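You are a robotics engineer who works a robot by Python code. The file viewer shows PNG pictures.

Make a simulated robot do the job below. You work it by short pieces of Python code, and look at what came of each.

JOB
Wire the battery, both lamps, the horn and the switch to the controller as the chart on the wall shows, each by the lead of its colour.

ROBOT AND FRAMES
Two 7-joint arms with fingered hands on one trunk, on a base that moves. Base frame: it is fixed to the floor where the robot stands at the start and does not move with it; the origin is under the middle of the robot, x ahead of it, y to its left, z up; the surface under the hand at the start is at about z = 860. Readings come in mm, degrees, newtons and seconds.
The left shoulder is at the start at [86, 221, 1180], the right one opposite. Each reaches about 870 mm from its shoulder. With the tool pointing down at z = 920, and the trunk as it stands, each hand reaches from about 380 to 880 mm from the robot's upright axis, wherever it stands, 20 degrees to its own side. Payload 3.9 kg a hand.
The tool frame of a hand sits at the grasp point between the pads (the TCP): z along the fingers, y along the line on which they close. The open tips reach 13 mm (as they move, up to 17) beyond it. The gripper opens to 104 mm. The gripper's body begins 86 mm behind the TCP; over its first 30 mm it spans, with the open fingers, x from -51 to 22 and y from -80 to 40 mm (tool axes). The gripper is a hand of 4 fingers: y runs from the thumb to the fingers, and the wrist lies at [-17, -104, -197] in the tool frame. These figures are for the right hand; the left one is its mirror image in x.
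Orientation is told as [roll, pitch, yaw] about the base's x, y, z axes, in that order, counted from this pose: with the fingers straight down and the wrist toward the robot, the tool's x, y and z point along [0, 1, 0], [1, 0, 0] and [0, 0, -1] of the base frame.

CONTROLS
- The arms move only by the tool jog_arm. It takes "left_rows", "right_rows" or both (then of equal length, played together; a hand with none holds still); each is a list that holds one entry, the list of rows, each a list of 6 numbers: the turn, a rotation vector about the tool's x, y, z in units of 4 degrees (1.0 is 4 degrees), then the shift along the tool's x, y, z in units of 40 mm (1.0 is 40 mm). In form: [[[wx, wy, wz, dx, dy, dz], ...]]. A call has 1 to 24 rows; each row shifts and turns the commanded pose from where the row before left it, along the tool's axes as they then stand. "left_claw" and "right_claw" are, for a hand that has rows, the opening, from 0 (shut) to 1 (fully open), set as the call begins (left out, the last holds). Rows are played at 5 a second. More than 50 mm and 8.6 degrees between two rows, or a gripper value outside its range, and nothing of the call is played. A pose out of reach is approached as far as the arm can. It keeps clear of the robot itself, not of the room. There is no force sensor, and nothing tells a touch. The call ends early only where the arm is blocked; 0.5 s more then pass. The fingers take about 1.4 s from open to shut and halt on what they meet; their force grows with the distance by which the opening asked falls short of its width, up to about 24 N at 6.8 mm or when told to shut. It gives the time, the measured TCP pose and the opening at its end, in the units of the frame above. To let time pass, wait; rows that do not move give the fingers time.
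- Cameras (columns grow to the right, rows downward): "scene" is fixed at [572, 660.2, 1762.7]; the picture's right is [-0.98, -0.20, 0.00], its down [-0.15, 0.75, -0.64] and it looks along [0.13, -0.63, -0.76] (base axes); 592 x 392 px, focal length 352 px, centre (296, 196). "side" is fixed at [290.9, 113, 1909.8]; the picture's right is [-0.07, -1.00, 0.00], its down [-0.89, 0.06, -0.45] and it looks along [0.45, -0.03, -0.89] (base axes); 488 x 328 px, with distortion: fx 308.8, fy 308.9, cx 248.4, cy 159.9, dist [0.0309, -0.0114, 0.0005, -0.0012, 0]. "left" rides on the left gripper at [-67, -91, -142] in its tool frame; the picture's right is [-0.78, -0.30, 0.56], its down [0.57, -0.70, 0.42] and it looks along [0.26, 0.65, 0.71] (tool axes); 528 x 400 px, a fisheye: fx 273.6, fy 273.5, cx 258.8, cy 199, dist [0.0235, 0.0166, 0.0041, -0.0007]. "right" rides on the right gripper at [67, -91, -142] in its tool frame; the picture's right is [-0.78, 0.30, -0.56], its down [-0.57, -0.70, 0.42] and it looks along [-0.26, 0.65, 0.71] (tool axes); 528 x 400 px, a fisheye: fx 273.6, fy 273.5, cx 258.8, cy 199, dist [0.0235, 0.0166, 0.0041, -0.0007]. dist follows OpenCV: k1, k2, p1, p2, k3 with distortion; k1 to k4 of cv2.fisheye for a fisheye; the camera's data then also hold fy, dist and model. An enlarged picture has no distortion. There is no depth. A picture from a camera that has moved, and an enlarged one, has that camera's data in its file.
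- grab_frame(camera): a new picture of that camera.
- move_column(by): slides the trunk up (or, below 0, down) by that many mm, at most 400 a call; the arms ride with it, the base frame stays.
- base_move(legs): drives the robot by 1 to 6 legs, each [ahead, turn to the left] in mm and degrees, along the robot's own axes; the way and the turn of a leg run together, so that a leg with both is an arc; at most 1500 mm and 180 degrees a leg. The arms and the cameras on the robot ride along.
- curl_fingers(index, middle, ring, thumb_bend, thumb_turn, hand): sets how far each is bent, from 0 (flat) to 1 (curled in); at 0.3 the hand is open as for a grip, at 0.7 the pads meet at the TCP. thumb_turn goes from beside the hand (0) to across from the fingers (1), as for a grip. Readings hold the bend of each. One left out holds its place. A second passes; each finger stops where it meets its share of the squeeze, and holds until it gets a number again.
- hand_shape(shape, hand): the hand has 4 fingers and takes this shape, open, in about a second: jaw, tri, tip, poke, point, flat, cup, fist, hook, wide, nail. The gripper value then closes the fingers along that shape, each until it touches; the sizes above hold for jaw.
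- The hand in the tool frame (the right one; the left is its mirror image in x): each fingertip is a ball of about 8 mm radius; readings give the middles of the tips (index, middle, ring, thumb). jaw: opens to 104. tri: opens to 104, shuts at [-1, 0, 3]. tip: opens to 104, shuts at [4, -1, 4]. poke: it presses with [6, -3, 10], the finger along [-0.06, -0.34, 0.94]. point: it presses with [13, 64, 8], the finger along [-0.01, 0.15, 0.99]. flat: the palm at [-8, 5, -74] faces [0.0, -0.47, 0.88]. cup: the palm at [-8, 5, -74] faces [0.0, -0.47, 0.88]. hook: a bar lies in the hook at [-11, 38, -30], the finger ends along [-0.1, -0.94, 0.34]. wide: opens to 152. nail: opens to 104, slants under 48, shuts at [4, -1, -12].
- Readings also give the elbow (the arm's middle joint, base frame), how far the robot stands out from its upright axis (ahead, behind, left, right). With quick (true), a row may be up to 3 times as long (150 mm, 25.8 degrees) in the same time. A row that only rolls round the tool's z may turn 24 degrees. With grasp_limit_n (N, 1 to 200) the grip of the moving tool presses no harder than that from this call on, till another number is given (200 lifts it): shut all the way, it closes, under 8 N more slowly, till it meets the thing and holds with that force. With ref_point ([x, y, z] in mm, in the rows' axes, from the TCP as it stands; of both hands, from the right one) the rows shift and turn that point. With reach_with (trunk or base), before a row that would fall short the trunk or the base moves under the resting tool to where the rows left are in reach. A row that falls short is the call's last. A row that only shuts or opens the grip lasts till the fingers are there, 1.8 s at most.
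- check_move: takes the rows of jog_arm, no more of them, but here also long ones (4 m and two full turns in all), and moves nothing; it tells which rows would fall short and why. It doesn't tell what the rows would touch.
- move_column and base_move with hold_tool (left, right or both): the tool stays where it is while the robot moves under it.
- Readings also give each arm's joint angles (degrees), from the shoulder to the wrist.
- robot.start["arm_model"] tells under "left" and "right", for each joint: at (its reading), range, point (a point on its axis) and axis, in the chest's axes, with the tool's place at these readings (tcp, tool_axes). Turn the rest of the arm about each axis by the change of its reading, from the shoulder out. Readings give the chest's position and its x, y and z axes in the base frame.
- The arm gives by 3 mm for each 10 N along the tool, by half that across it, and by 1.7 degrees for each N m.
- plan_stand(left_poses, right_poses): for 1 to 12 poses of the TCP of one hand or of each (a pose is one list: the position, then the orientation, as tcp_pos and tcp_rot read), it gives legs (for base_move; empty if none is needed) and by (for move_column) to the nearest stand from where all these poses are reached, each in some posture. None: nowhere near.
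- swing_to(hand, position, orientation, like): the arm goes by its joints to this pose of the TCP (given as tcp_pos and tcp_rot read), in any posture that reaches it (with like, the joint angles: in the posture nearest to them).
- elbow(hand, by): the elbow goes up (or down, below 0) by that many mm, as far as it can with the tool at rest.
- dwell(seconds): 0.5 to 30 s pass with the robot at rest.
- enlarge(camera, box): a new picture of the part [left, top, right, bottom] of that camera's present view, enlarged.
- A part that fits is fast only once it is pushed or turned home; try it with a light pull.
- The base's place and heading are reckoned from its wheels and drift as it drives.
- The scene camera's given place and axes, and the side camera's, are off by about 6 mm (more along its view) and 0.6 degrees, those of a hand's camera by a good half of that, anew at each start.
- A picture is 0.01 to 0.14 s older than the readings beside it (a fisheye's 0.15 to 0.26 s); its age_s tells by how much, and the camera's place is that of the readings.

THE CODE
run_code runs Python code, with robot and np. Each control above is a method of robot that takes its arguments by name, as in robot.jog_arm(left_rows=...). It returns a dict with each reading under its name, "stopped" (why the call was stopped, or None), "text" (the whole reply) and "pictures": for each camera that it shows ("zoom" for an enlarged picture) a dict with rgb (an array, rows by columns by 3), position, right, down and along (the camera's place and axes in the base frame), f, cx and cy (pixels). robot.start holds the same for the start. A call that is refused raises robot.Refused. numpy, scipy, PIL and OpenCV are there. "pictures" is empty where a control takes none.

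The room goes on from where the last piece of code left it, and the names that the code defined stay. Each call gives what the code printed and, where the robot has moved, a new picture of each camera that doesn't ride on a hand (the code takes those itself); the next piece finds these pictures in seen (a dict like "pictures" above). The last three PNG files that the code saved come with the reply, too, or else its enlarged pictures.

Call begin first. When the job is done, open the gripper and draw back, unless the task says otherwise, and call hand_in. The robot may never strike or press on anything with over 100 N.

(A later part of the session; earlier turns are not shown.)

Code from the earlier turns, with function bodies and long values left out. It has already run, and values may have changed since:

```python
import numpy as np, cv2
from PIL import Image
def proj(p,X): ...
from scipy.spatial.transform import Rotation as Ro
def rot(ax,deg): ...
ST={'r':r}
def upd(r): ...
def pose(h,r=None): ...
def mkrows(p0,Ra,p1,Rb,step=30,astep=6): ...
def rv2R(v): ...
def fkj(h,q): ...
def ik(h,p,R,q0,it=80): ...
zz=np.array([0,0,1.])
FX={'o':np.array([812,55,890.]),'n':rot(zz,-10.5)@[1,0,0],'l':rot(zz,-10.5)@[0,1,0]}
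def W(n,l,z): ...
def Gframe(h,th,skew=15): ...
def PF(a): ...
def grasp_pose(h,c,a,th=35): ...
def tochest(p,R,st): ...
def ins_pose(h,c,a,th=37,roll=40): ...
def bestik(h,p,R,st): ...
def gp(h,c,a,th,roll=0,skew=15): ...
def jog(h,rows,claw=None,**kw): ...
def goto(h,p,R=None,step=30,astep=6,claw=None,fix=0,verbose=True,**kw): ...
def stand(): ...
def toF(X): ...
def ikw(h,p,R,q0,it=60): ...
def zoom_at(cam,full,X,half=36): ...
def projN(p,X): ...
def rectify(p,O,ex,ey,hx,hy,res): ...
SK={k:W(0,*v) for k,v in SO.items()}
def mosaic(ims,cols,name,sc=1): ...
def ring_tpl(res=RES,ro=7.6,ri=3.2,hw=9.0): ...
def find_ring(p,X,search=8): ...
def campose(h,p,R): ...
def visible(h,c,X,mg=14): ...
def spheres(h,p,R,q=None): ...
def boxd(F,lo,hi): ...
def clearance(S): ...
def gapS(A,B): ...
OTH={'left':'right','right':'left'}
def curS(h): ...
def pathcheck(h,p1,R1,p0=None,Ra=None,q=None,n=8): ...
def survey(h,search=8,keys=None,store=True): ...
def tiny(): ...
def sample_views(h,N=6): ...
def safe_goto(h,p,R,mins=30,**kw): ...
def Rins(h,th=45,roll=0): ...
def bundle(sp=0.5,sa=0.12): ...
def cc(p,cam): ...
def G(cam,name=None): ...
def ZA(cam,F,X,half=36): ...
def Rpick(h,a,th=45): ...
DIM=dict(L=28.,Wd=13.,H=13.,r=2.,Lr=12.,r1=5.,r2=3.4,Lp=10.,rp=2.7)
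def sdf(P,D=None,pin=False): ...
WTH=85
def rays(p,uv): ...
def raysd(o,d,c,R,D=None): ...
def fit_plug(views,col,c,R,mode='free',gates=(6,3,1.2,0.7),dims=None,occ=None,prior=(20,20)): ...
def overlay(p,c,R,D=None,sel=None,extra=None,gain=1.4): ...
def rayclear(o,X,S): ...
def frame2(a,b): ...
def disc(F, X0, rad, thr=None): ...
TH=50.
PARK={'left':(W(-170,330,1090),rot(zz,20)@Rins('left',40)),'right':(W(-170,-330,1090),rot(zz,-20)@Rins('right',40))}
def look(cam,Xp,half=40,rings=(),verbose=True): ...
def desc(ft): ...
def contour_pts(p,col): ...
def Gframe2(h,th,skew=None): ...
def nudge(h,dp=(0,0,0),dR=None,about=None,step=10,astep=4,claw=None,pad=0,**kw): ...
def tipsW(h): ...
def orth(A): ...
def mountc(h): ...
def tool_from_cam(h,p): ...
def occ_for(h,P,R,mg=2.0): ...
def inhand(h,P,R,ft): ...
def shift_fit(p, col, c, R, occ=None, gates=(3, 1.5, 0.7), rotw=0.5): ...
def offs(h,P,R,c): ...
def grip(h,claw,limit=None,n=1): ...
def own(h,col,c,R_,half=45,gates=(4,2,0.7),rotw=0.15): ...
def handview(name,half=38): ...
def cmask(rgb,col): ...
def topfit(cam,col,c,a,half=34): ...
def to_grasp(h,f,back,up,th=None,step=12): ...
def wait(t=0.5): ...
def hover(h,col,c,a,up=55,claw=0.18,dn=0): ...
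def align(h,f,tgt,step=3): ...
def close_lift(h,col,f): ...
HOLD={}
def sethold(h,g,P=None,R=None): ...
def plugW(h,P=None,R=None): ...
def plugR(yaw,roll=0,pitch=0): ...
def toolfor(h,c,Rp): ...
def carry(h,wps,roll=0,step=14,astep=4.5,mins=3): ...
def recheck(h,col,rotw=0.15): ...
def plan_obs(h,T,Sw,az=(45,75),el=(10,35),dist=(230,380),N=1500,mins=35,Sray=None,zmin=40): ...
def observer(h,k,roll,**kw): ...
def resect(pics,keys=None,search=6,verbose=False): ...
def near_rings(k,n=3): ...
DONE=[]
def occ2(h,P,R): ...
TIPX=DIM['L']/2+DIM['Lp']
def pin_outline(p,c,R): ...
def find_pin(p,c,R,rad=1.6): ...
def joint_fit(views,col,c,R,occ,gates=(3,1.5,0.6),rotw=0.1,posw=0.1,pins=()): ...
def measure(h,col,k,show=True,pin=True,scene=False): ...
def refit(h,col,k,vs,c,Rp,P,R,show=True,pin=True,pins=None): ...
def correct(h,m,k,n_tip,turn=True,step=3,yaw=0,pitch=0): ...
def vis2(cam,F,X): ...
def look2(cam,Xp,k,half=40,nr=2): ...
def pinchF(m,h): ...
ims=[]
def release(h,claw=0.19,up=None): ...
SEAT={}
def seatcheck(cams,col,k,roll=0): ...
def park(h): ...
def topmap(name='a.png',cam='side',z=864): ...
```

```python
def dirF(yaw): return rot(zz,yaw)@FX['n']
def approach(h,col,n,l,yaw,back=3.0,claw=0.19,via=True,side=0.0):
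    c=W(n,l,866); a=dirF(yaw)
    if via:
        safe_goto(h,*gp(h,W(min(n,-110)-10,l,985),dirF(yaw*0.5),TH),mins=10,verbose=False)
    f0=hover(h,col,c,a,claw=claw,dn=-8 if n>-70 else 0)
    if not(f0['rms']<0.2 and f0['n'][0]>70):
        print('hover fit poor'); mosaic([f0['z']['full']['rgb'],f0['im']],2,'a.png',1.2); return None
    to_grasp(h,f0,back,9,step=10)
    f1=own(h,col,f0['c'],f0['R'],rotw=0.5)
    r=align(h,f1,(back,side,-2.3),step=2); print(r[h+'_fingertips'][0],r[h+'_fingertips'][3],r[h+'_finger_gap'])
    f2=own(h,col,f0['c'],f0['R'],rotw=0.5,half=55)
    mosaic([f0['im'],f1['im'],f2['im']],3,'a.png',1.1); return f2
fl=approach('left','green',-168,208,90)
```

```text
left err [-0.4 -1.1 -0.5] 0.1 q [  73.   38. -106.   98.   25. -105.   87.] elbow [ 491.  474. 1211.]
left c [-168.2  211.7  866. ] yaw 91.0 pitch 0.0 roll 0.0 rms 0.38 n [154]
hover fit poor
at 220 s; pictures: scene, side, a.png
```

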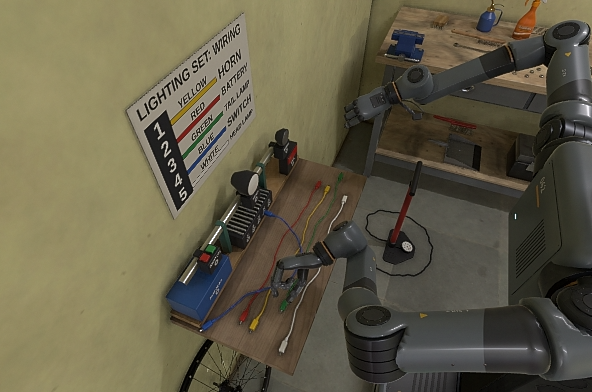

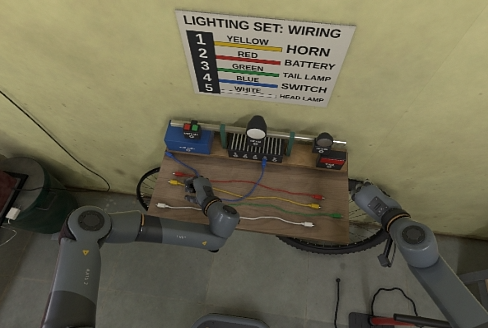

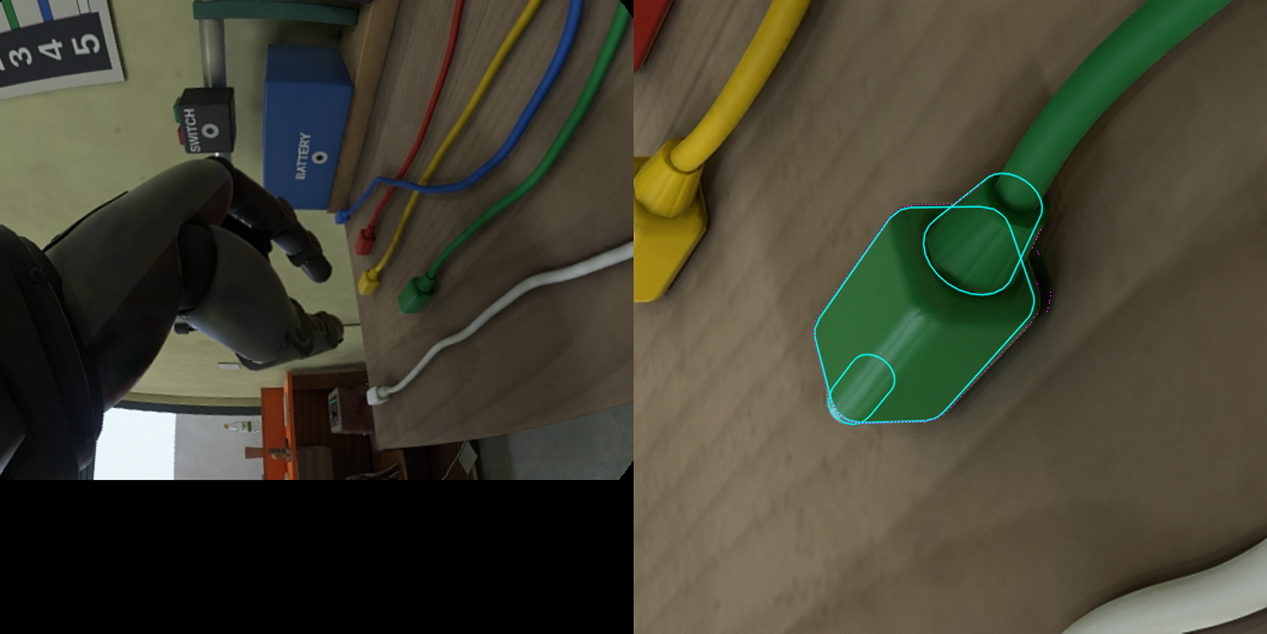

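```python
THR={'right':dict(blue=0.075,red=0.2,green=0.075,yellow=0.21),'left':dict(blue=0.12,red=0.2,green=0.16,yellow=0.24)}
CUR={'cam':'right'}
def chroma(rgb,col):
    im=cv2.GaussianBlur(rgb.astype('float32'),(0,0),0.8); R,Gc,B=im[...,0],im[...,1],im[...,2]; S=R+Gc+B+20
    return {'blue':(B-R)/S,'red':(R-Gc)/S,'green':(Gc-R)/S,'yellow':(Gc-B)/S}[col]
def cmask(rgb,col):
    if col=='white':
        im=cv2.GaussianBlur(rgb.astype('float32'),(0,0),0.8); return (im.min(-1)-WTH)/255
    return chroma(rgb,col)-THR.get(CUR['cam'],THR['right'])[col]
_contour1=contour_pts
def contour_pts(p,col):
    CUR['cam']=p.get('cam','right'); return _contour1(p,col)
z=look('left',W(-168,210,866),40); ch=chroma(z['rgb'],'green')
print([round(float(ch[v,u]),2) for u,v in [(200,270),(280,290),(240,265),(185,330),(320,235),(341,245),(335,265),(400,300),(100,400)]])
fl=approach('left','green',-168,211,91,via=False)
```

```text
[0.24, 0.27, 0.15, 0.16, 0.32, 0.26, 0.1, -0.04, -0.03]
left err [0.3 1.2 1. ] 0.43 q [  73.   38. -106.   98.   26. -106.   87.] elbow [ 488.  476. 1213.]
left c [-169.3  206.9  866. ] yaw 90.2 pitch 0.0 roll 0.0 rms 0.05 n [164]
c [-170.5  206.8  863.1] yaw 90.3 pitch 0.9 roll -0.1 rms 0.10 n [116] in hand (fwd,left,up) [  2.2  -0.1 -12.8] yaw 0.3 pitch 0.6 roll 0.2
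[-7.9, 17.1, 3.9] [2.6, -18.0, 2.3] 21.9
c [-169.   206.9  866.8] yaw 90.1 pitch -0.5 roll -0.2 rms 0.27 n [47] in hand (fwd,left,up) [ 4.8 -0.4 -1.9] yaw 0.1 pitch -0.8 roll 0.2
at 224 s; pictures: scene, side, a.png
```

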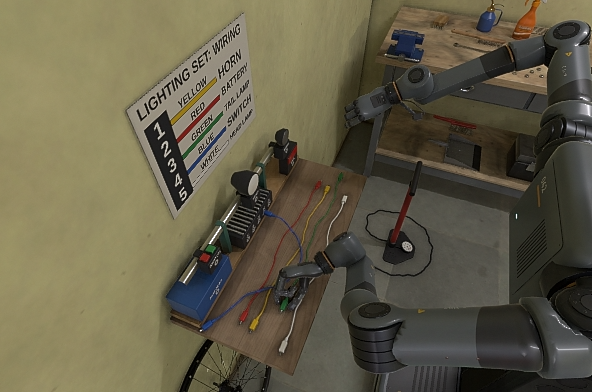

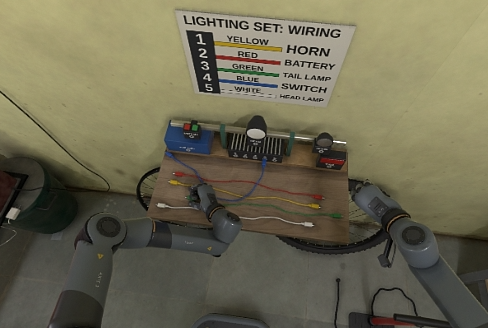

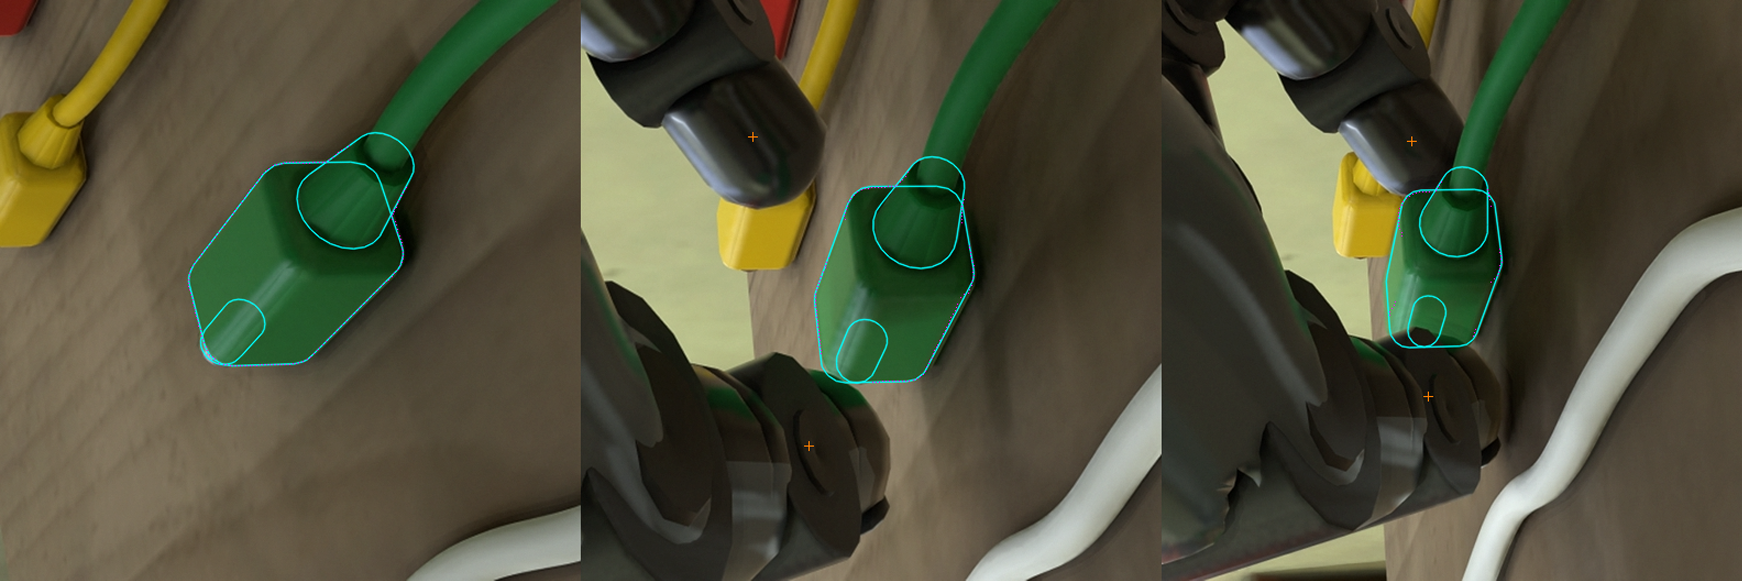

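```python
def look3(cam,Xp,half=40,nr=2,maxtry=3):
    F=G(cam); pics=[ZA(cam,F,Xp,half)]; _,ks=resect(pics); tries=0
    cand=sorted([j for j in SK if j not in DONE and vis2(cam,F,SK[j])],key=lambda j:np.linalg.norm(SK[j]-Xp))
    for j in cand:
        if len(set(ks))>=nr or tries>=maxtry: break
        if j in ks: continue
        pics.append(ZA(cam,F,SK[j],40)); _,ks=resect(pics); tries+=1
    pics,ks=resect(pics); pics[0]['full']=F; pics[0]['rings']=sorted(set(ks)); return pics[0]
def topfit(cam,col,c,a,half=34):
    z=look3(cam,c,half); f=fit_plug([z],col,c,PF(a),mode='table',gates=(10,5,2.5,1.2)); print(cam,desc(f),z['rings']); f['z']=z; f['im']=overlay(z,f['c'],f['R'],sel=f['sel'][0]); return f
def own(h,col,c,R_,half=45,gates=(4,2,0.7),rotw=0.15,rings=False):
    z=look3(h,c,half) if rings else look(h,c,half,verbose=False); P,R=tool_from_cam(h,z)
    f=shift_fit(z,col,c,R_,occ_for(h,P,R),gates=gates,rotw=rotw); print(desc(f),inhand(h,P,R,f),z.get('rings',''))
    f['P'],f['Rt'],f['z']=P,R,z
    f['im']=overlay(z,f['c'],f['R'],sel=f['sel'][0],extra=[P+R@np.array(t) for t in np.array(ST['r'][h+'_fingertips'])[[0,3]]])
    return f
THR['left']['green']=0.13
fl=own('left','green',W(-168.5,208.5,866),plugR(90),rotw=0.5,rings=True); mosaic([fl['im']],1,'a.png',1.2)
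```

```text
c [-168.9  208.8  866.5] yaw 90.2 pitch 0.3 roll -0.0 rms 0.14 n [98] in hand (fwd,left,up) [ 6.5 -0.9 -1.9] yaw 0.2 pitch 0.0 roll 0.3 ['bat', 'sw']
at 224 s; pictures: a.png
```

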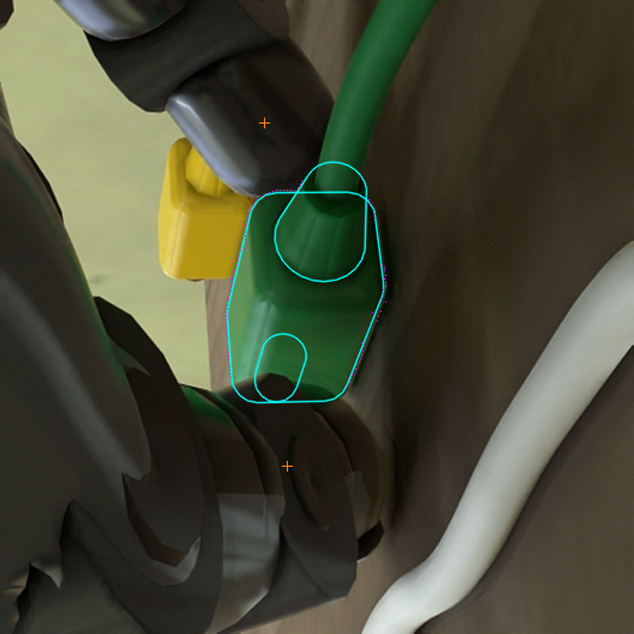

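```python
nudge('left',zz*1.5); nudge('left',FX['l']*2.6-FX['n']*0.6*-1); nudge('left',-zz*1.5,pad=1)
fl=own('left','green',W(-168.5,208.5,866),plugR(90),rotw=0.5,rings=True)
gl=close_lift('left','green',fl); sethold('left',gl)
```

```text
c [-168.9  208.8  866.4] yaw 89.9 pitch 0.1 roll -0.1 rms 0.11 n [93] in hand (fwd,left,up) [ 6.   0.2 -4. ] yaw -0.1 pitch -0.1 roll 0.1 ['bat', 'sw']
grip gap 5.6 [-7.5, 11.4, 5.0] [0.8, -14.2, 2.6] [0.66, 0.98, 1.0, 0.67, 1.0]
c [-171.   209.2  871.9] yaw 90.5 pitch -2.9 roll 1.8 rms 0.26 n [79] in hand (fwd,left,up) [ 4.9  1.6 -3.2] yaw 0.4 pitch -3.0 roll 2.1 
grip gap 7.7 [-8.2, 10.8, 4.1] [0.8, -14.2, 2.6] [0.68, 0.98, 1.0, 0.66, 1.0]
grip gap 7.5 [-8.1, 9.1, 3.9] [1.6, -13.3, 1.9] [0.69, 1.0, 1.0, 0.66, 1.0]
c [-166.6  207.1  871.1] yaw 61.1 pitch -10.4 roll 0.3 rms 0.17 n [89] in hand (fwd,left,up) [ 3.  -2.5 -3.6] yaw -29.0 pitch -10.6 roll 0.5
at 231 s; pictures: scene, side, a.png
```

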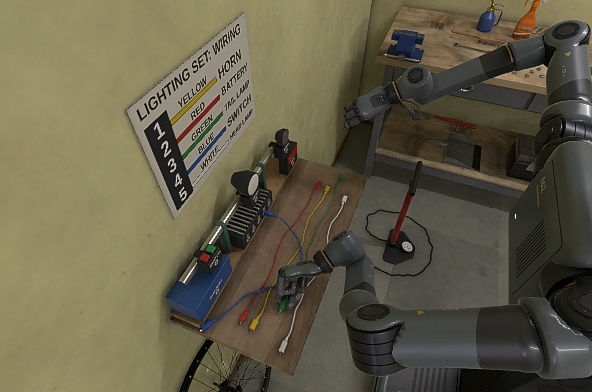

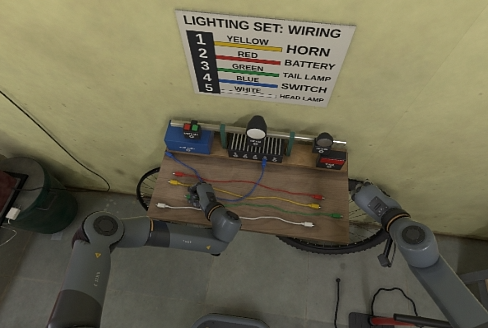

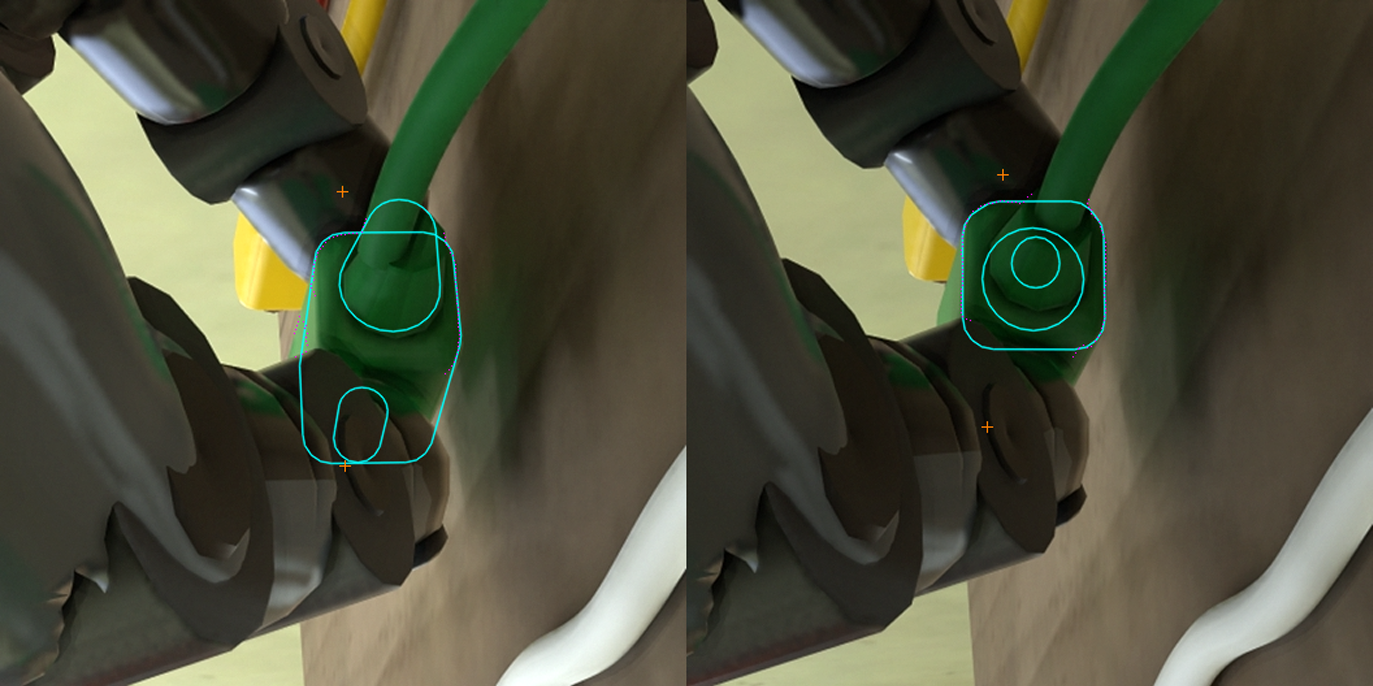

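```python
THR={'right':dict(blue=(0.04,0.13),red=(0.15,0.26),green=(0.03,0.10),yellow=(0.2,0.26)),'left':dict(blue=(0.08,0.2),red=(0.12,0.22),green=(0.06,0.19),yellow=(0.22,0.27))}
def cmask(rgb,col):
    im=cv2.GaussianBlur(rgb.astype('float32'),(0,0),0.8)
    if col=='white': return (im.min(-1)-WTH)/255
    a,b=THR.get(CUR['cam'],THR['right'])[col]; S=im.sum(-1)
    return chroma(rgb,col)-(a+(b-a)*np.clip((170-S)/100,0,1))
z=gl['z']; f=shift_fit(z,'green',W(-168.5,208.5,873),plugR(88),occ_for('left',gl['P'],gl['Rt']),gates=(4,2,0.7),rotw=0.15); print(desc(f),inhand('left',gl['P'],gl['Rt'],f))
i0=overlay(z,f['c'],f['R'],sel=f['sel'][0])
grip('left',0.04,4,n=2); nudge('left',-zz*6.5,step=3); grip('left',0.19,200,n=4); nudge('left',zz*45,step=12); wait()
def settle(h,col,f0,back,side=0.0,up=-2.2,tries=4):
    for i in range(tries):
        f=own(h,col,f0['c'],f0['R'],rotw=0.5,rings=True); o=offs(h,f['P'],f['Rt'],f['c']); e=o-np.array([back,side,up])
        if abs(e[0])<1.5 and abs(e[1])<1.3 and -0.45<e[2]<0.9: break
        if i==tries-1: break
        if abs(e[0])<1.0: e[0]=0
        if abs(e[1])<0.6: e[1]=0
        nudge(h,(f['Rt']@Gframe2(h,TH))@e,step=2,pad=2)
    return f
def approach(h,col,n,l,yaw,back=3.5,claw=0.19,via=True,side=0.0):
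    c=W(n,l,866); a=dirF(yaw)
    if via: safe_goto(h,*gp(h,W(min(n,-110)-10,l,985),dirF(yaw*0.5),TH),mins=10,verbose=False)
    f0=hover(h,col,c,a,claw=claw,dn=-8 if n>-70 else 0)
    if not(f0['rms']<0.25 and f0['n'][0]>70):
        print('hover fit poor'); mosaic([f0['z']['full']['rgb'],f0['im']],2,'a.png',1.2); return None
    to_grasp(h,f0,back,7.5,step=10); wait()
    f2=settle(h,col,f0,back,side); r=ST['r']; print(r[h+'_fingertips'][0],r[h+'_fingertips'][3],r[h+'_finger_gap'])
    mosaic([f0['im'],f2['im']],2,'a.png',1.1); return f2
fl=approach('left','green',-168.5,208.5,89,via=False)
Image.fromarray(i0).save('b.png')
```

```text
c [-170.1  209.2  872.8] yaw 85.6 pitch 0.3 roll 4.5 rms 0.12 n [82] in hand (fwd,left,up) [ 5.1  1.  -1.9] yaw -4.5 pitch 0.2 roll 4.8
grip gap 4.9 [-8.6, 10.1, 5.0] [0.5, -14.4, 3.4] [0.67, 0.98, 1.0, 0.66, 1.0]
grip gap 22.7 [-8.1, 16.7, 3.8] [1.1, -19.6, 1.3] [0.63, 0.93, 0.95, 0.6, 1.0]
left err [ 0.6 -0.2 -1.4] 0.26 q [  73.   38. -106.   99.   25. -105.   87.] elbow [ 488.  477. 1210.]
left c [-170.5  211.   866. ] yaw 90.3 pitch 0.0 roll 0.0 rms 0.16 n [161] ['bat', 'sw']
c [-170.2  211.   867. ] yaw 90.4 pitch 0.2 roll -0.1 rms 0.13 n [102] in hand (fwd,left,up) [ 4.1 -0.9 -7.2] yaw 0.2 pitch 0.3 roll -0.5 ['bat', 'sw']
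c [-170.1  211.   866.7] yaw 90.1 pitch 0.2 roll -0.2 rms 0.15 n [92] in hand (fwd,left,up) [ 4.1  0.6 -3.1] yaw -0.2 pitch 0.2 roll -0.5 ['bat', 'sw']
c [-170.1  210.9  866.6] yaw 90.1 pitch 0.3 roll -0.1 rms 0.11 n [85] in hand (fwd,left,up) [ 3.8  0.  -2.9] yaw -0.1 pitch 0.2 roll -0.4 ['bat', 'sw']
c [-170.4  211.   866.4] yaw 90.0 pitch 0.2 roll -0.2 rms 0.14 n [95] in hand (fwd,left,up) [ 3.3  0.4 -3.2] yaw -0.1 pitch -0.0 roll -0.5 ['bat', 'sw']
[-8.1, 16.7, 3.8] [1.2, -19.5, 2.9] 20.4
at 242 s; pictures: scene, side, a.png, b.png
```

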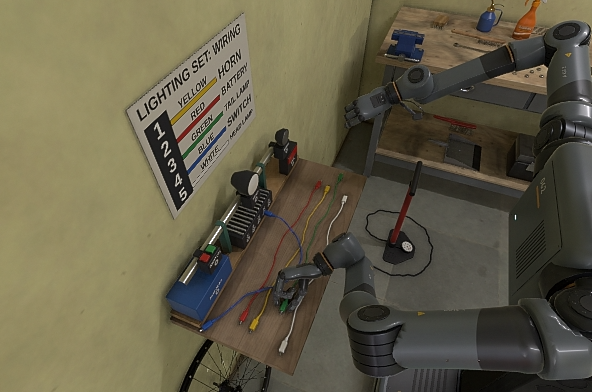

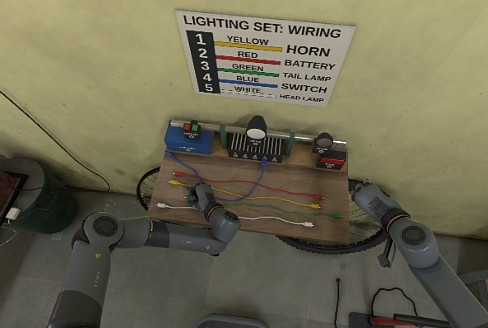

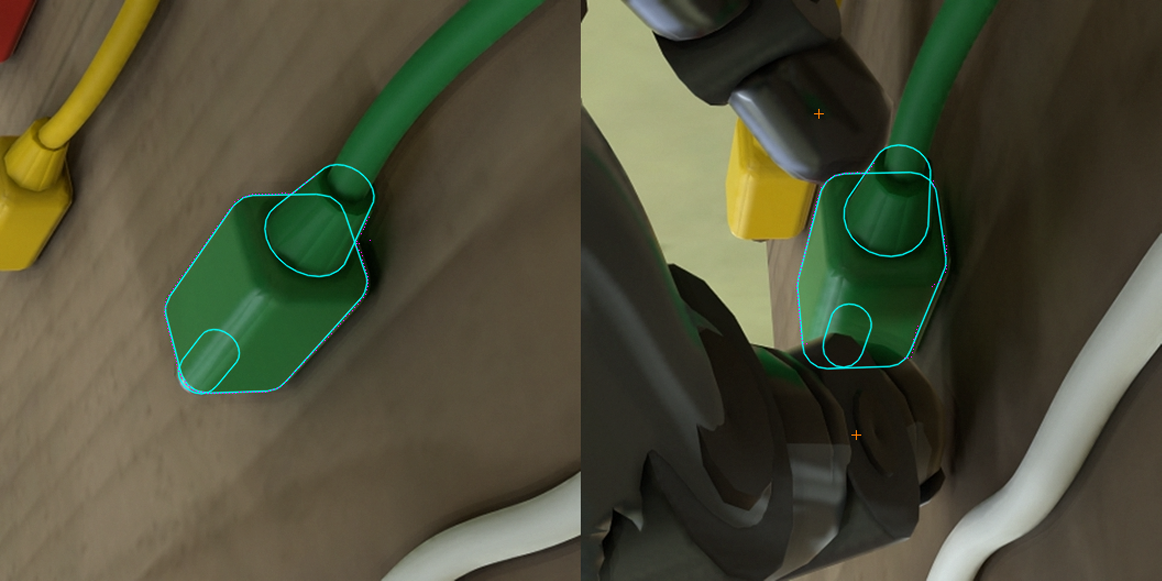

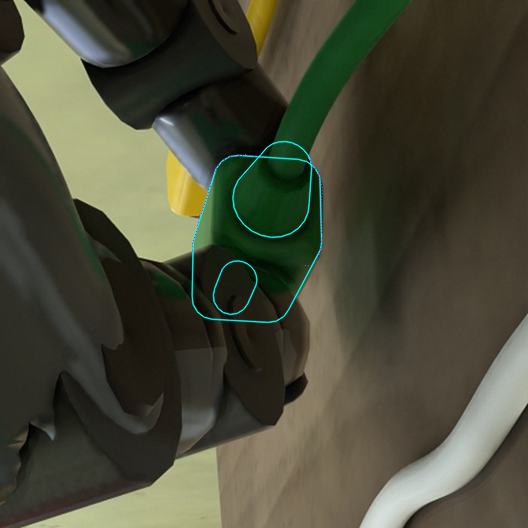

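```python
gl=close_lift('left','green',fl); sethold('left',gl)
import shutil; shutil.copy('a.png','b.png')
fr=approach('right','green',-168,-307,-89)
```

```text
grip gap 5.4 [-7.6, 10.6, 5.3] [1.2, -12.9, 2.6] [0.66, 0.96, 0.98, 0.67, 1.0]
c [-171.   211.   873.4] yaw 87.0 pitch 0.2 roll 0.9 rms 0.17 n [85] in hand (fwd,left,up) [ 4.4  0.2 -2.8] yaw -3.1 pitch 0.2 roll 0.6 
grip gap 6.9 [-7.5, 11.0, 4.3] [1.3, -12.7, 2.2] [0.67, 0.98, 0.99, 0.67, 1.0]
grip gap 6.5 [-8.0, 9.8, 3.6] [1.3, -12.7, 2.2] [0.68, 1.0, 1.0, 0.67, 1.0]
c [-170.7  211.   873.7] yaw 85.6 pitch 0.2 roll 3.0 rms 0.13 n [84] in hand (fwd,left,up) [ 4.2  0.1 -2.4] yaw -4.5 pitch 0.2 roll 2.8 
right err [ 2.3 -0.6  1.5] 0.33 q [ 24.  47. -53. 100. -19. -92.  51.] elbow [ 208. -210. 1075.]
right c [-167.5 -304.5  866. ] yaw -89.5 pitch 0.0 roll 0.0 rms 0.07 n [158] ['horn', 'tail']
c [-167.5 -304.5  866.2] yaw -89.2 pitch 0.4 roll 0.0 rms 0.08 n [97] in hand (fwd,left,up) [ 3.9 -0.1 -8.5] yaw 0.5 pitch 0.3 roll -0.0 ['horn', 'tail']
c [-167.4 -304.4  866. ] yaw -89.5 pitch 0.4 roll 0.1 rms 0.11 n [93] in hand (fwd,left,up) [ 4.1  1.  -3.3] yaw 0.4 pitch 0.4 roll 0.0 ['horn', 'tail']
c [-167.4 -304.5  866.3] yaw -89.3 pitch 0.6 roll 0.1 rms 0.10 n [88] in hand (fwd,left,up) [ 4.5  0.4 -2.7] yaw 0.6 pitch 0.4 roll 0.2 ['horn', 'tail']
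c [-167.3 -304.4  866.1] yaw -89.2 pitch 0.5 roll 0.1 rms 0.10 n [92] in hand (fwd,left,up) [ 2.9 -0.  -3.3] yaw 0.5 pitch 0.2 roll 0.0 ['horn', 'tail']
[7.7, 16.8, 4.5] [0.2, -19.2, 2.3] 20.5
at 257 s; pictures: scene, side, b.png, a.png
```

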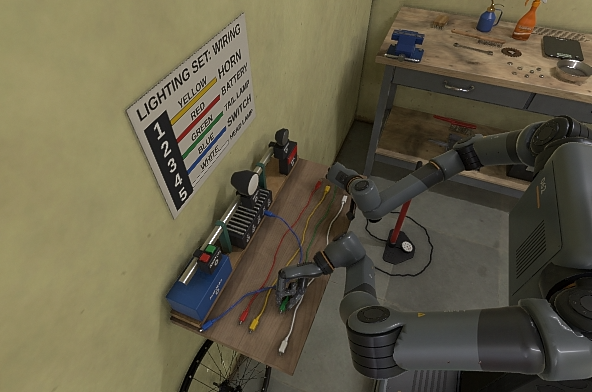

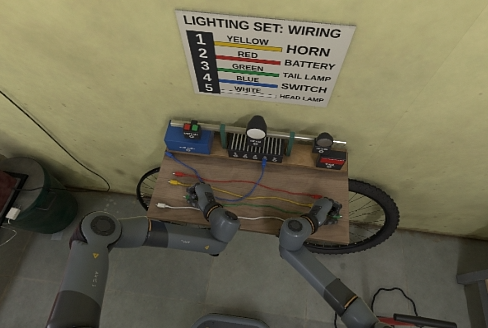

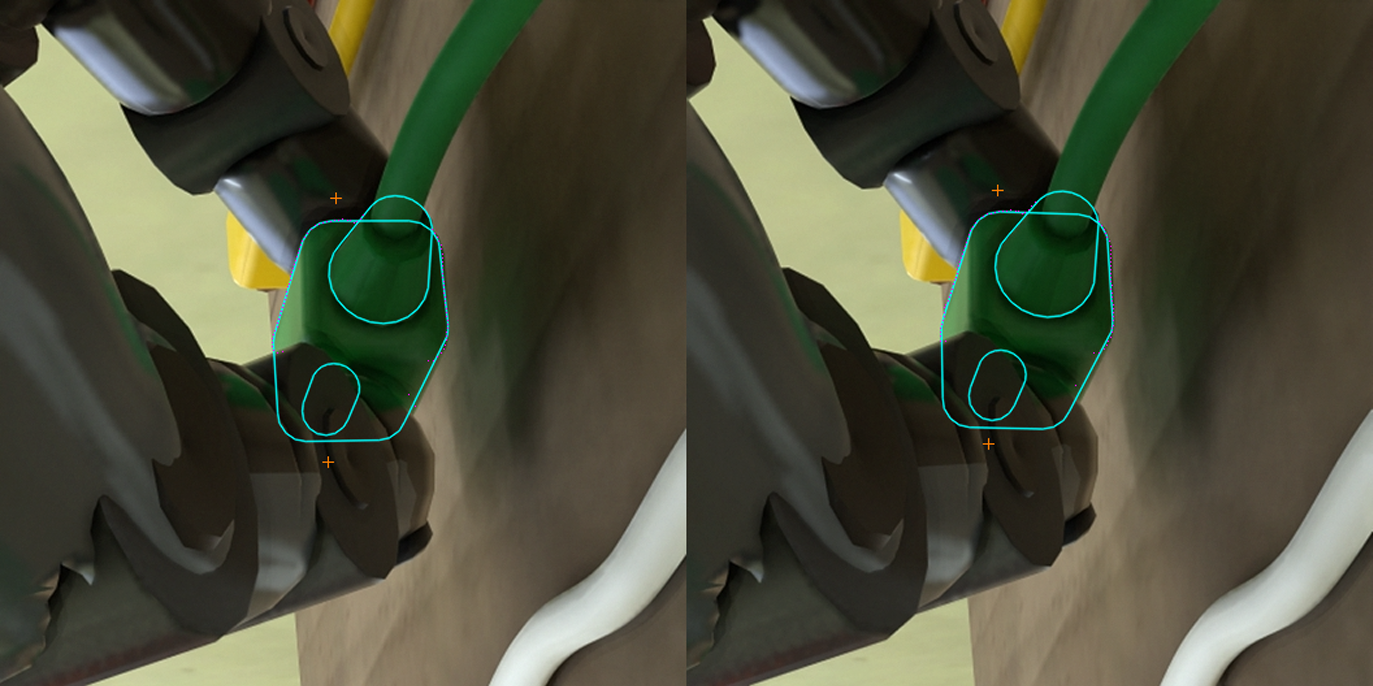

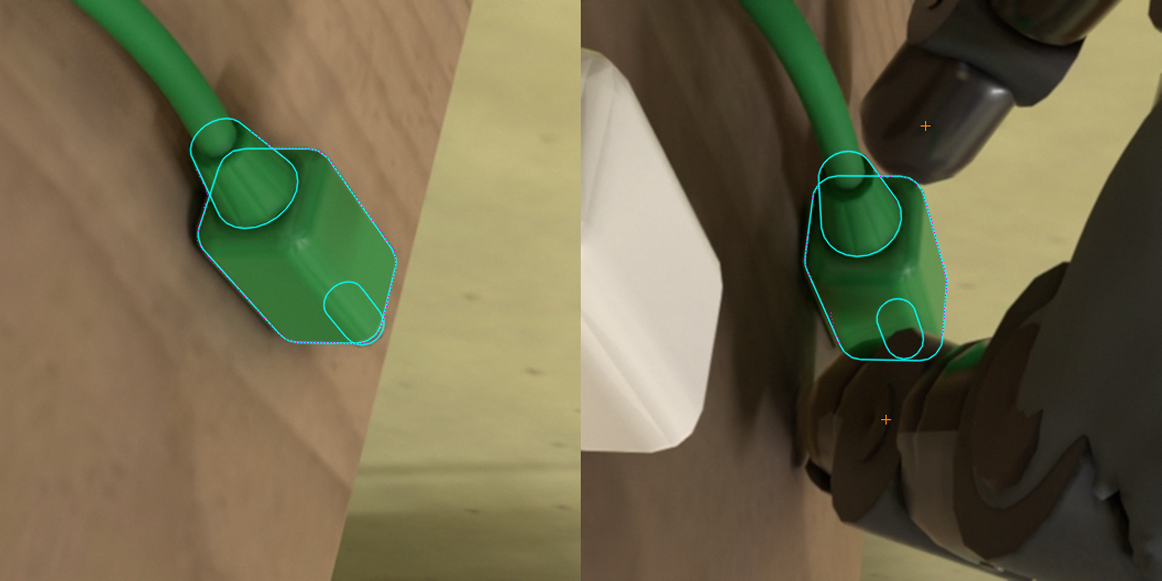

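```python
def press_close(h,col,f,dz=1.2):
    nudge(h,-zz*dz,pad=1); f=own(h,col,f['c'],f['R'],rotw=0.5); print(ST['r'][h+'_fingertips'][3])
    g=close_lift(h,col,f); sethold(h,g); return g
gr=press_close('right','green',fr)
```

```text
c [-167.1 -304.2  865.9] yaw -88.9 pitch 0.6 roll 0.3 rms 0.20 n [92] in hand (fwd,left,up) [ 2.4  0.1 -3.2] yaw 0.8 pitch 0.3 roll 0.3 
[0.2, -19.2, 2.3]
grip gap 6.2 [8.0, 11.3, 4.7] [-1.1, -12.9, 2.6] [0.66, 0.98, 0.99, 0.66, 1.0]
c [-168.6 -304.5  872. ] yaw -87.5 pitch 0.2 roll -1.6 rms 0.17 n [85] in hand (fwd,left,up) [ 3.6 -0.8 -2.4] yaw 2.3 pitch 0.3 roll -1.4 
grip gap 8.1 [7.5, 10.5, 4.0] [-0.1, -14.4, 1.4] [0.68, 0.98, 1.0, 0.65, 1.0]
grip gap 6.1 [7.9, 9.7, 3.9] [-2.6, -14.1, 3.0] [0.68, 1.0, 1.0, 0.67, 1.0]
c [-167.9 -304.2  872. ] yaw -81.1 pitch -0.7 roll -1.7 rms 0.26 n [94] in hand (fwd,left,up) [ 3.2 -0.2 -2.2] yaw 8.6 pitch -0.6 roll -1.5
at 263 s; pictures: scene, side, a.png
```

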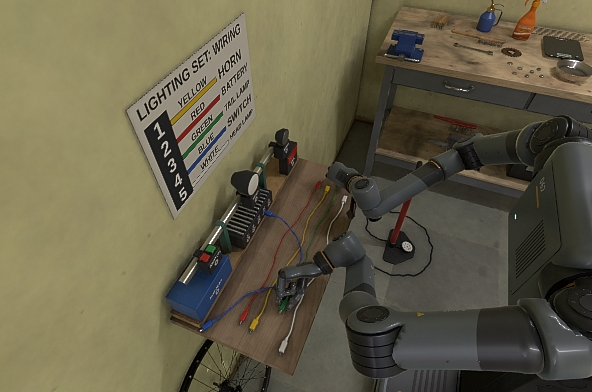

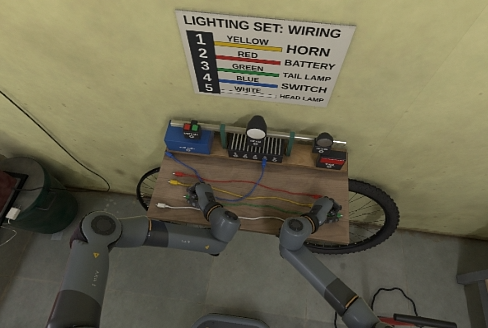

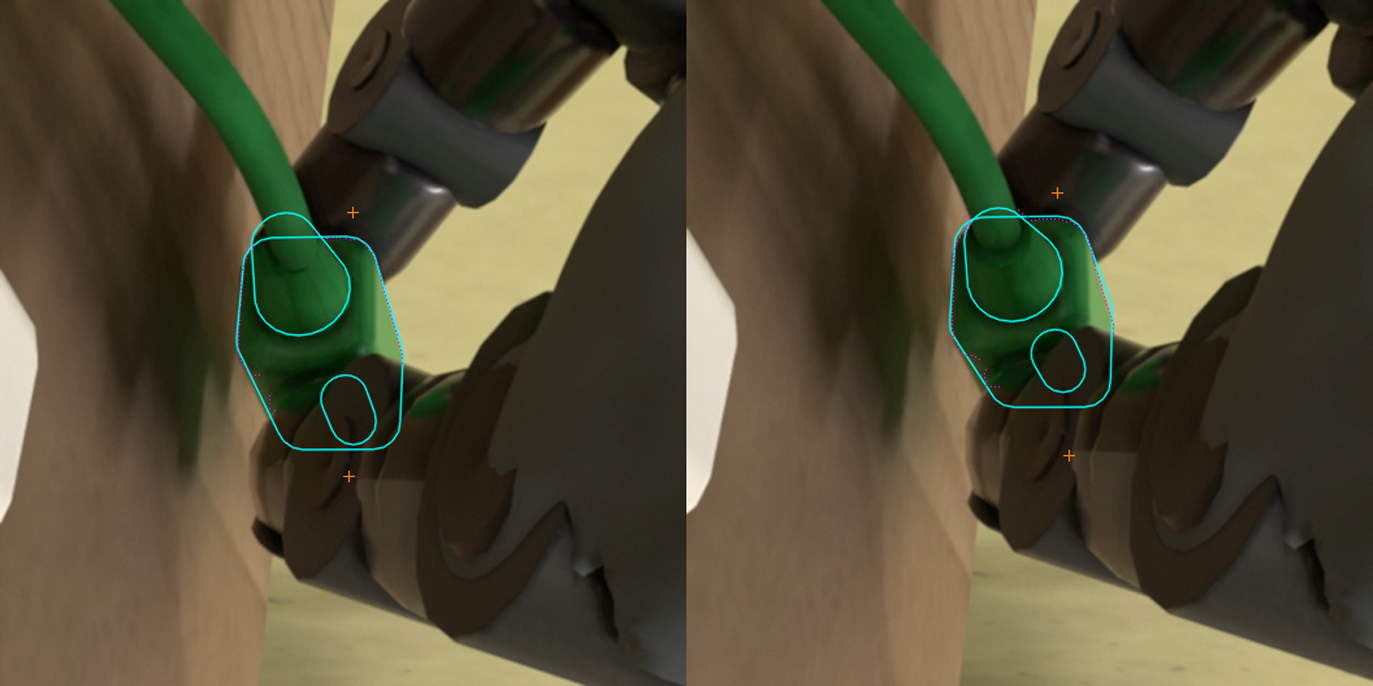

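```python
def carry2(wl,wr,rolls=(3,-3),step=14,astep=4.5,dry=False):
    cur={h:pose(h) for h in OTH}; q={h:np.array(ST['r'][h+'_joint angles']) for h in OTH}; rows={h:[] for h in OTH}
    for a,b in zip(wl,wr):
        tg={h:toolfor(h,W(*w[:3]),plugR(w[3],w[4] if len(w)>4 else ro)) for h,w,ro in (('left',a,rolls[0]),('right',b,rolls[1]))}
        n=max(len(mkrows(*cur[h],*tg[h],step,astep)) for h in OTH); worst=dict(table=1e9,dev=1e9,arm=1e9,err=0,marg=1e9)
        for t in np.linspace(0,1,4)[1:]:
            S={}
            for h in OTH:
                rv=Ro.from_matrix(cur[h][1].T@tg[h][1]).as_rotvec(); p=cur[h][0]+t*(tg[h][0]-cur[h][0]); R=cur[h][1]@rv2R(rv*t)
                q[h],e,mg,_=ikw(h,p,R,q[h],it=14); S[h]=spheres(h,p,R,q[h]); c=clearance(S[h])
                worst['table']=min(worst['table'],c['table']); worst['dev']=min(worst['dev'],c['dev']); worst['err']=max(worst['err'],e); worst['marg']=min(worst['marg'],mg)
            worst['arm']=min(worst['arm'],gapS(S['left'],S['right']))
        print({k:round(float(v)) for k,v in worst.items()})
        if worst['table']<0 or worst['dev']<3 or worst['arm']<25 or worst['err']>3: raise RuntimeError('unsafe')
        for h in OTH:
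            p0,Ra=cur[h]; p1,R1=tg[h]; rv=Ro.from_matrix(Ra.T@R1).as_rotvec(); R=Ra.copy()
            for i in range(n):
                rows[h].append([float(x) for x in list(np.degrees(rv)/n/4)+list(R.T@((p1-p0)/n)/40)]); R=R@rv2R(rv/n)
        cur=tg
    if dry: return
    for i in range(0,len(rows['left']),24):
        r=upd(robot.jog_arm(left_rows=[rows['left'][i:i+24]],right_rows=[rows['right'][i:i+24]]))
        if r.get('stopped'): break
    for h in OTH: print(h,toF(plugW(h)[0]).round(1),np.round(r[h+'_joint angles']),r[h+'_finger_gap'])
HOLD['right']=(HOLD['right'][0],Gframe2('right',TH)@rot(zz,5)@rot([1,0,0],-3))
carry2([(-168,185,915,72),(-135,100,935,38),(-85,20,930,6),(-56,0,910,0)],[(-165,-295,915,-68),(-130,-287,935,-35),(-85,-277,930,-5),(-62,-272,916,0)]); wait()
m=measure('left','green','3',pin=False)
```

```text
{'table': 20, 'dev': 121, 'arm': 85, 'err': 0, 'marg': 13}
{'table': 55, 'dev': 107, 'arm': 143, 'err': 0, 'marg': 23}
{'table': 63, 'dev': 73, 'arm': 188, 'err': 0, 'marg': 40}
{'table': 43, 'dev': 47, 'arm': 174, 'err': 0, 'marg': 49}
left [-56.4   1.7 912.5] [  76.   38. -109.   75.  -47.  -21.   97.] 4.8
right [ -62.  -271.1  916.4] [ 20.  56. -36.  75. -40.  24.  41.] 7.1
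c [-57.9   1.4 911.6] yaw 0.5 pitch 0.9 roll 3.5 rms 0.15 n [95, 49] 
    in hand (fwd,left,up) [ 2.   0.4 -2.4] yaw -4.0 pitch 0.8 roll 3.6 
    TIP-socket (n,l,z) [-35.32   1.58   9.97] rings [['1', '2'], ['2', '5']]
at 269 s; pictures: scene, side, a.png
```

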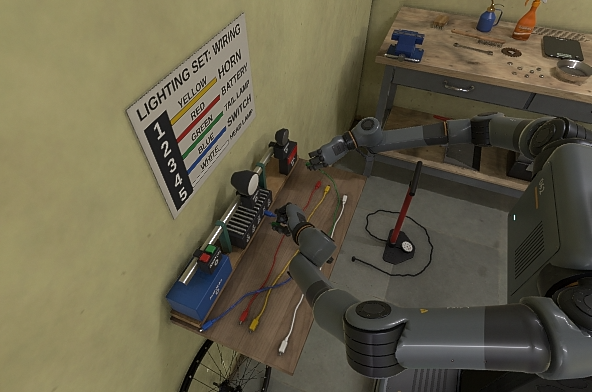

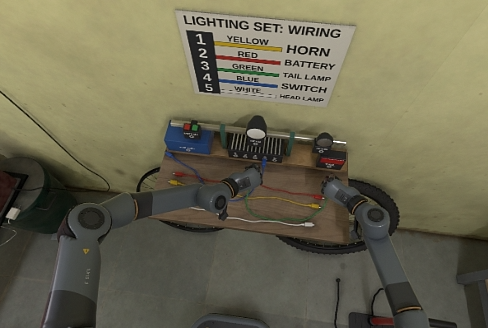

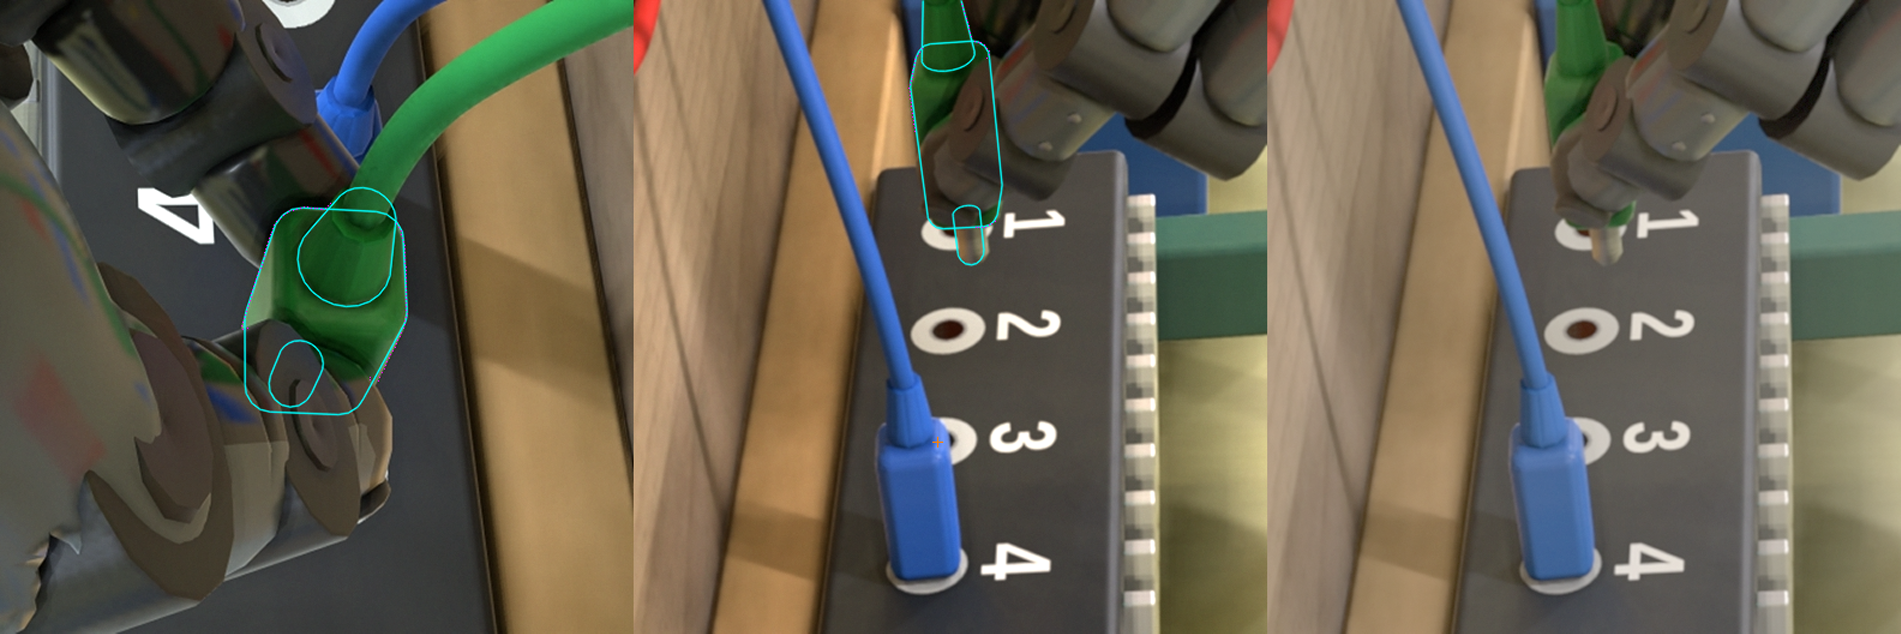

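```python
carry('right',[(-62,-268,985,0)],roll=-3)
correct('left',m,'3',-20,step=4); wait()
m=measure('left','green','3',pin=False,show=False)
correct('left',m,'3',-7,step=3); wait()
m=measure('left','green','3',pin=False)
```

```text
carried [ -61.3 -267.6  984.5] q [ 24.  67. -38.  83. -41.  21.  53.] gap 7.1
c [-43.3  -0.1 901.1] yaw 0.9 pitch -0.0 roll 3.8 rms 0.15 n [92, 39] 
    in hand (fwd,left,up) [ 2.3  0.8 -2.1] yaw -3.3 pitch 0.9 roll 3.9 
    TIP-socket (n,l,z) [-20.71   0.27  -0.95] rings [['1', '2'], ['2', '5']]
c [-29.1   0.2 902.6] yaw 0.2 pitch 0.6 roll 4.1 rms 0.12 n [93, 38] 
    in hand (fwd,left,up) [ 2.1  1.  -2. ] yaw -2.8 pitch 1.6 roll 4.1 
    TIP-socket (n,l,z) [-6.52  0.25  0.88] rings [['2', '5'], ['5']]
at 275 s; pictures: scene, side, a.png
```

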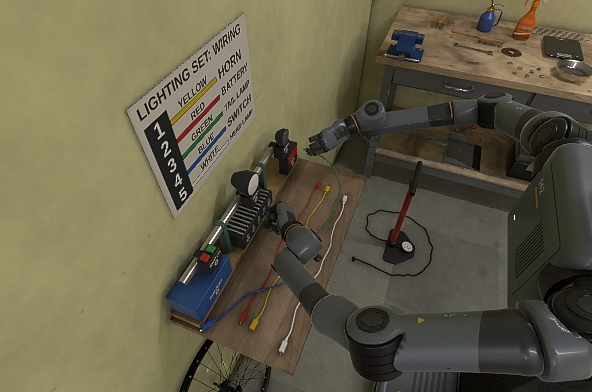

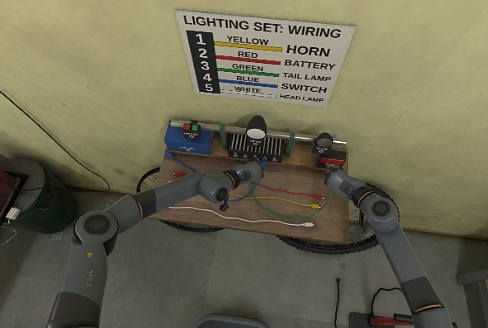

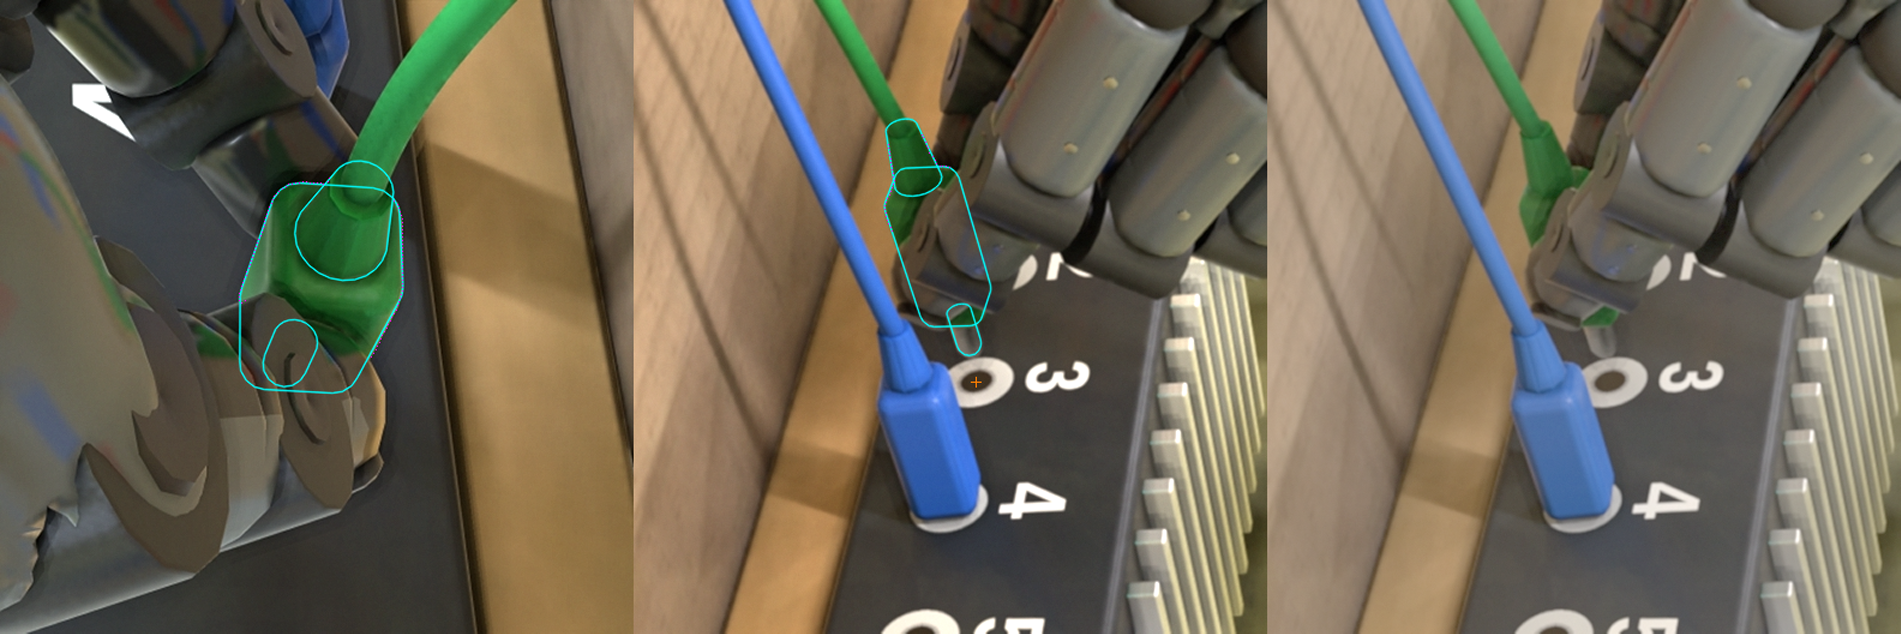

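```python
def enter(h,col,k,m):
    correct(h,m,k,-1.5,turn=False); nudge(h,FX['n']*5.5,step=1.5,pad=1); wait()
    m=measure(h,col,k,pin=False); sethold(h,m); print('pinch',pinchF(m,h)); return m
def push(h,col,k,d,lat=(0,0),show=True):
    r=nudge(h,FX['n']*d+FX['l']*lat[0]+zz*lat[1],step=1.3,pad=1); wait()
    m=measure(h,col,k,pin=False,show=show); sethold(h,m); print(d,'pinch',pinchF(m,h),r[h+'_fingertips'][0],r[h+'_fingertips'][3]); return m
m=enter('left','green','3',m)
```

```text
c [-20.5   0.3 902. ] yaw -0.9 pitch 0.2 roll 4.9 rms 0.12 n [92, 39] 
    in hand (fwd,left,up) [ 1.9  1.  -1.5] yaw -4.3 pitch 1.3 roll 4.9 
    TIP-socket (n,l,z) [ 2.05 -0.09  0.06] rings [['2', '5'], ['5']]
pinch [-22.38  -0.89 903.54]
at 278 s; pictures: scene, side, a.png
```

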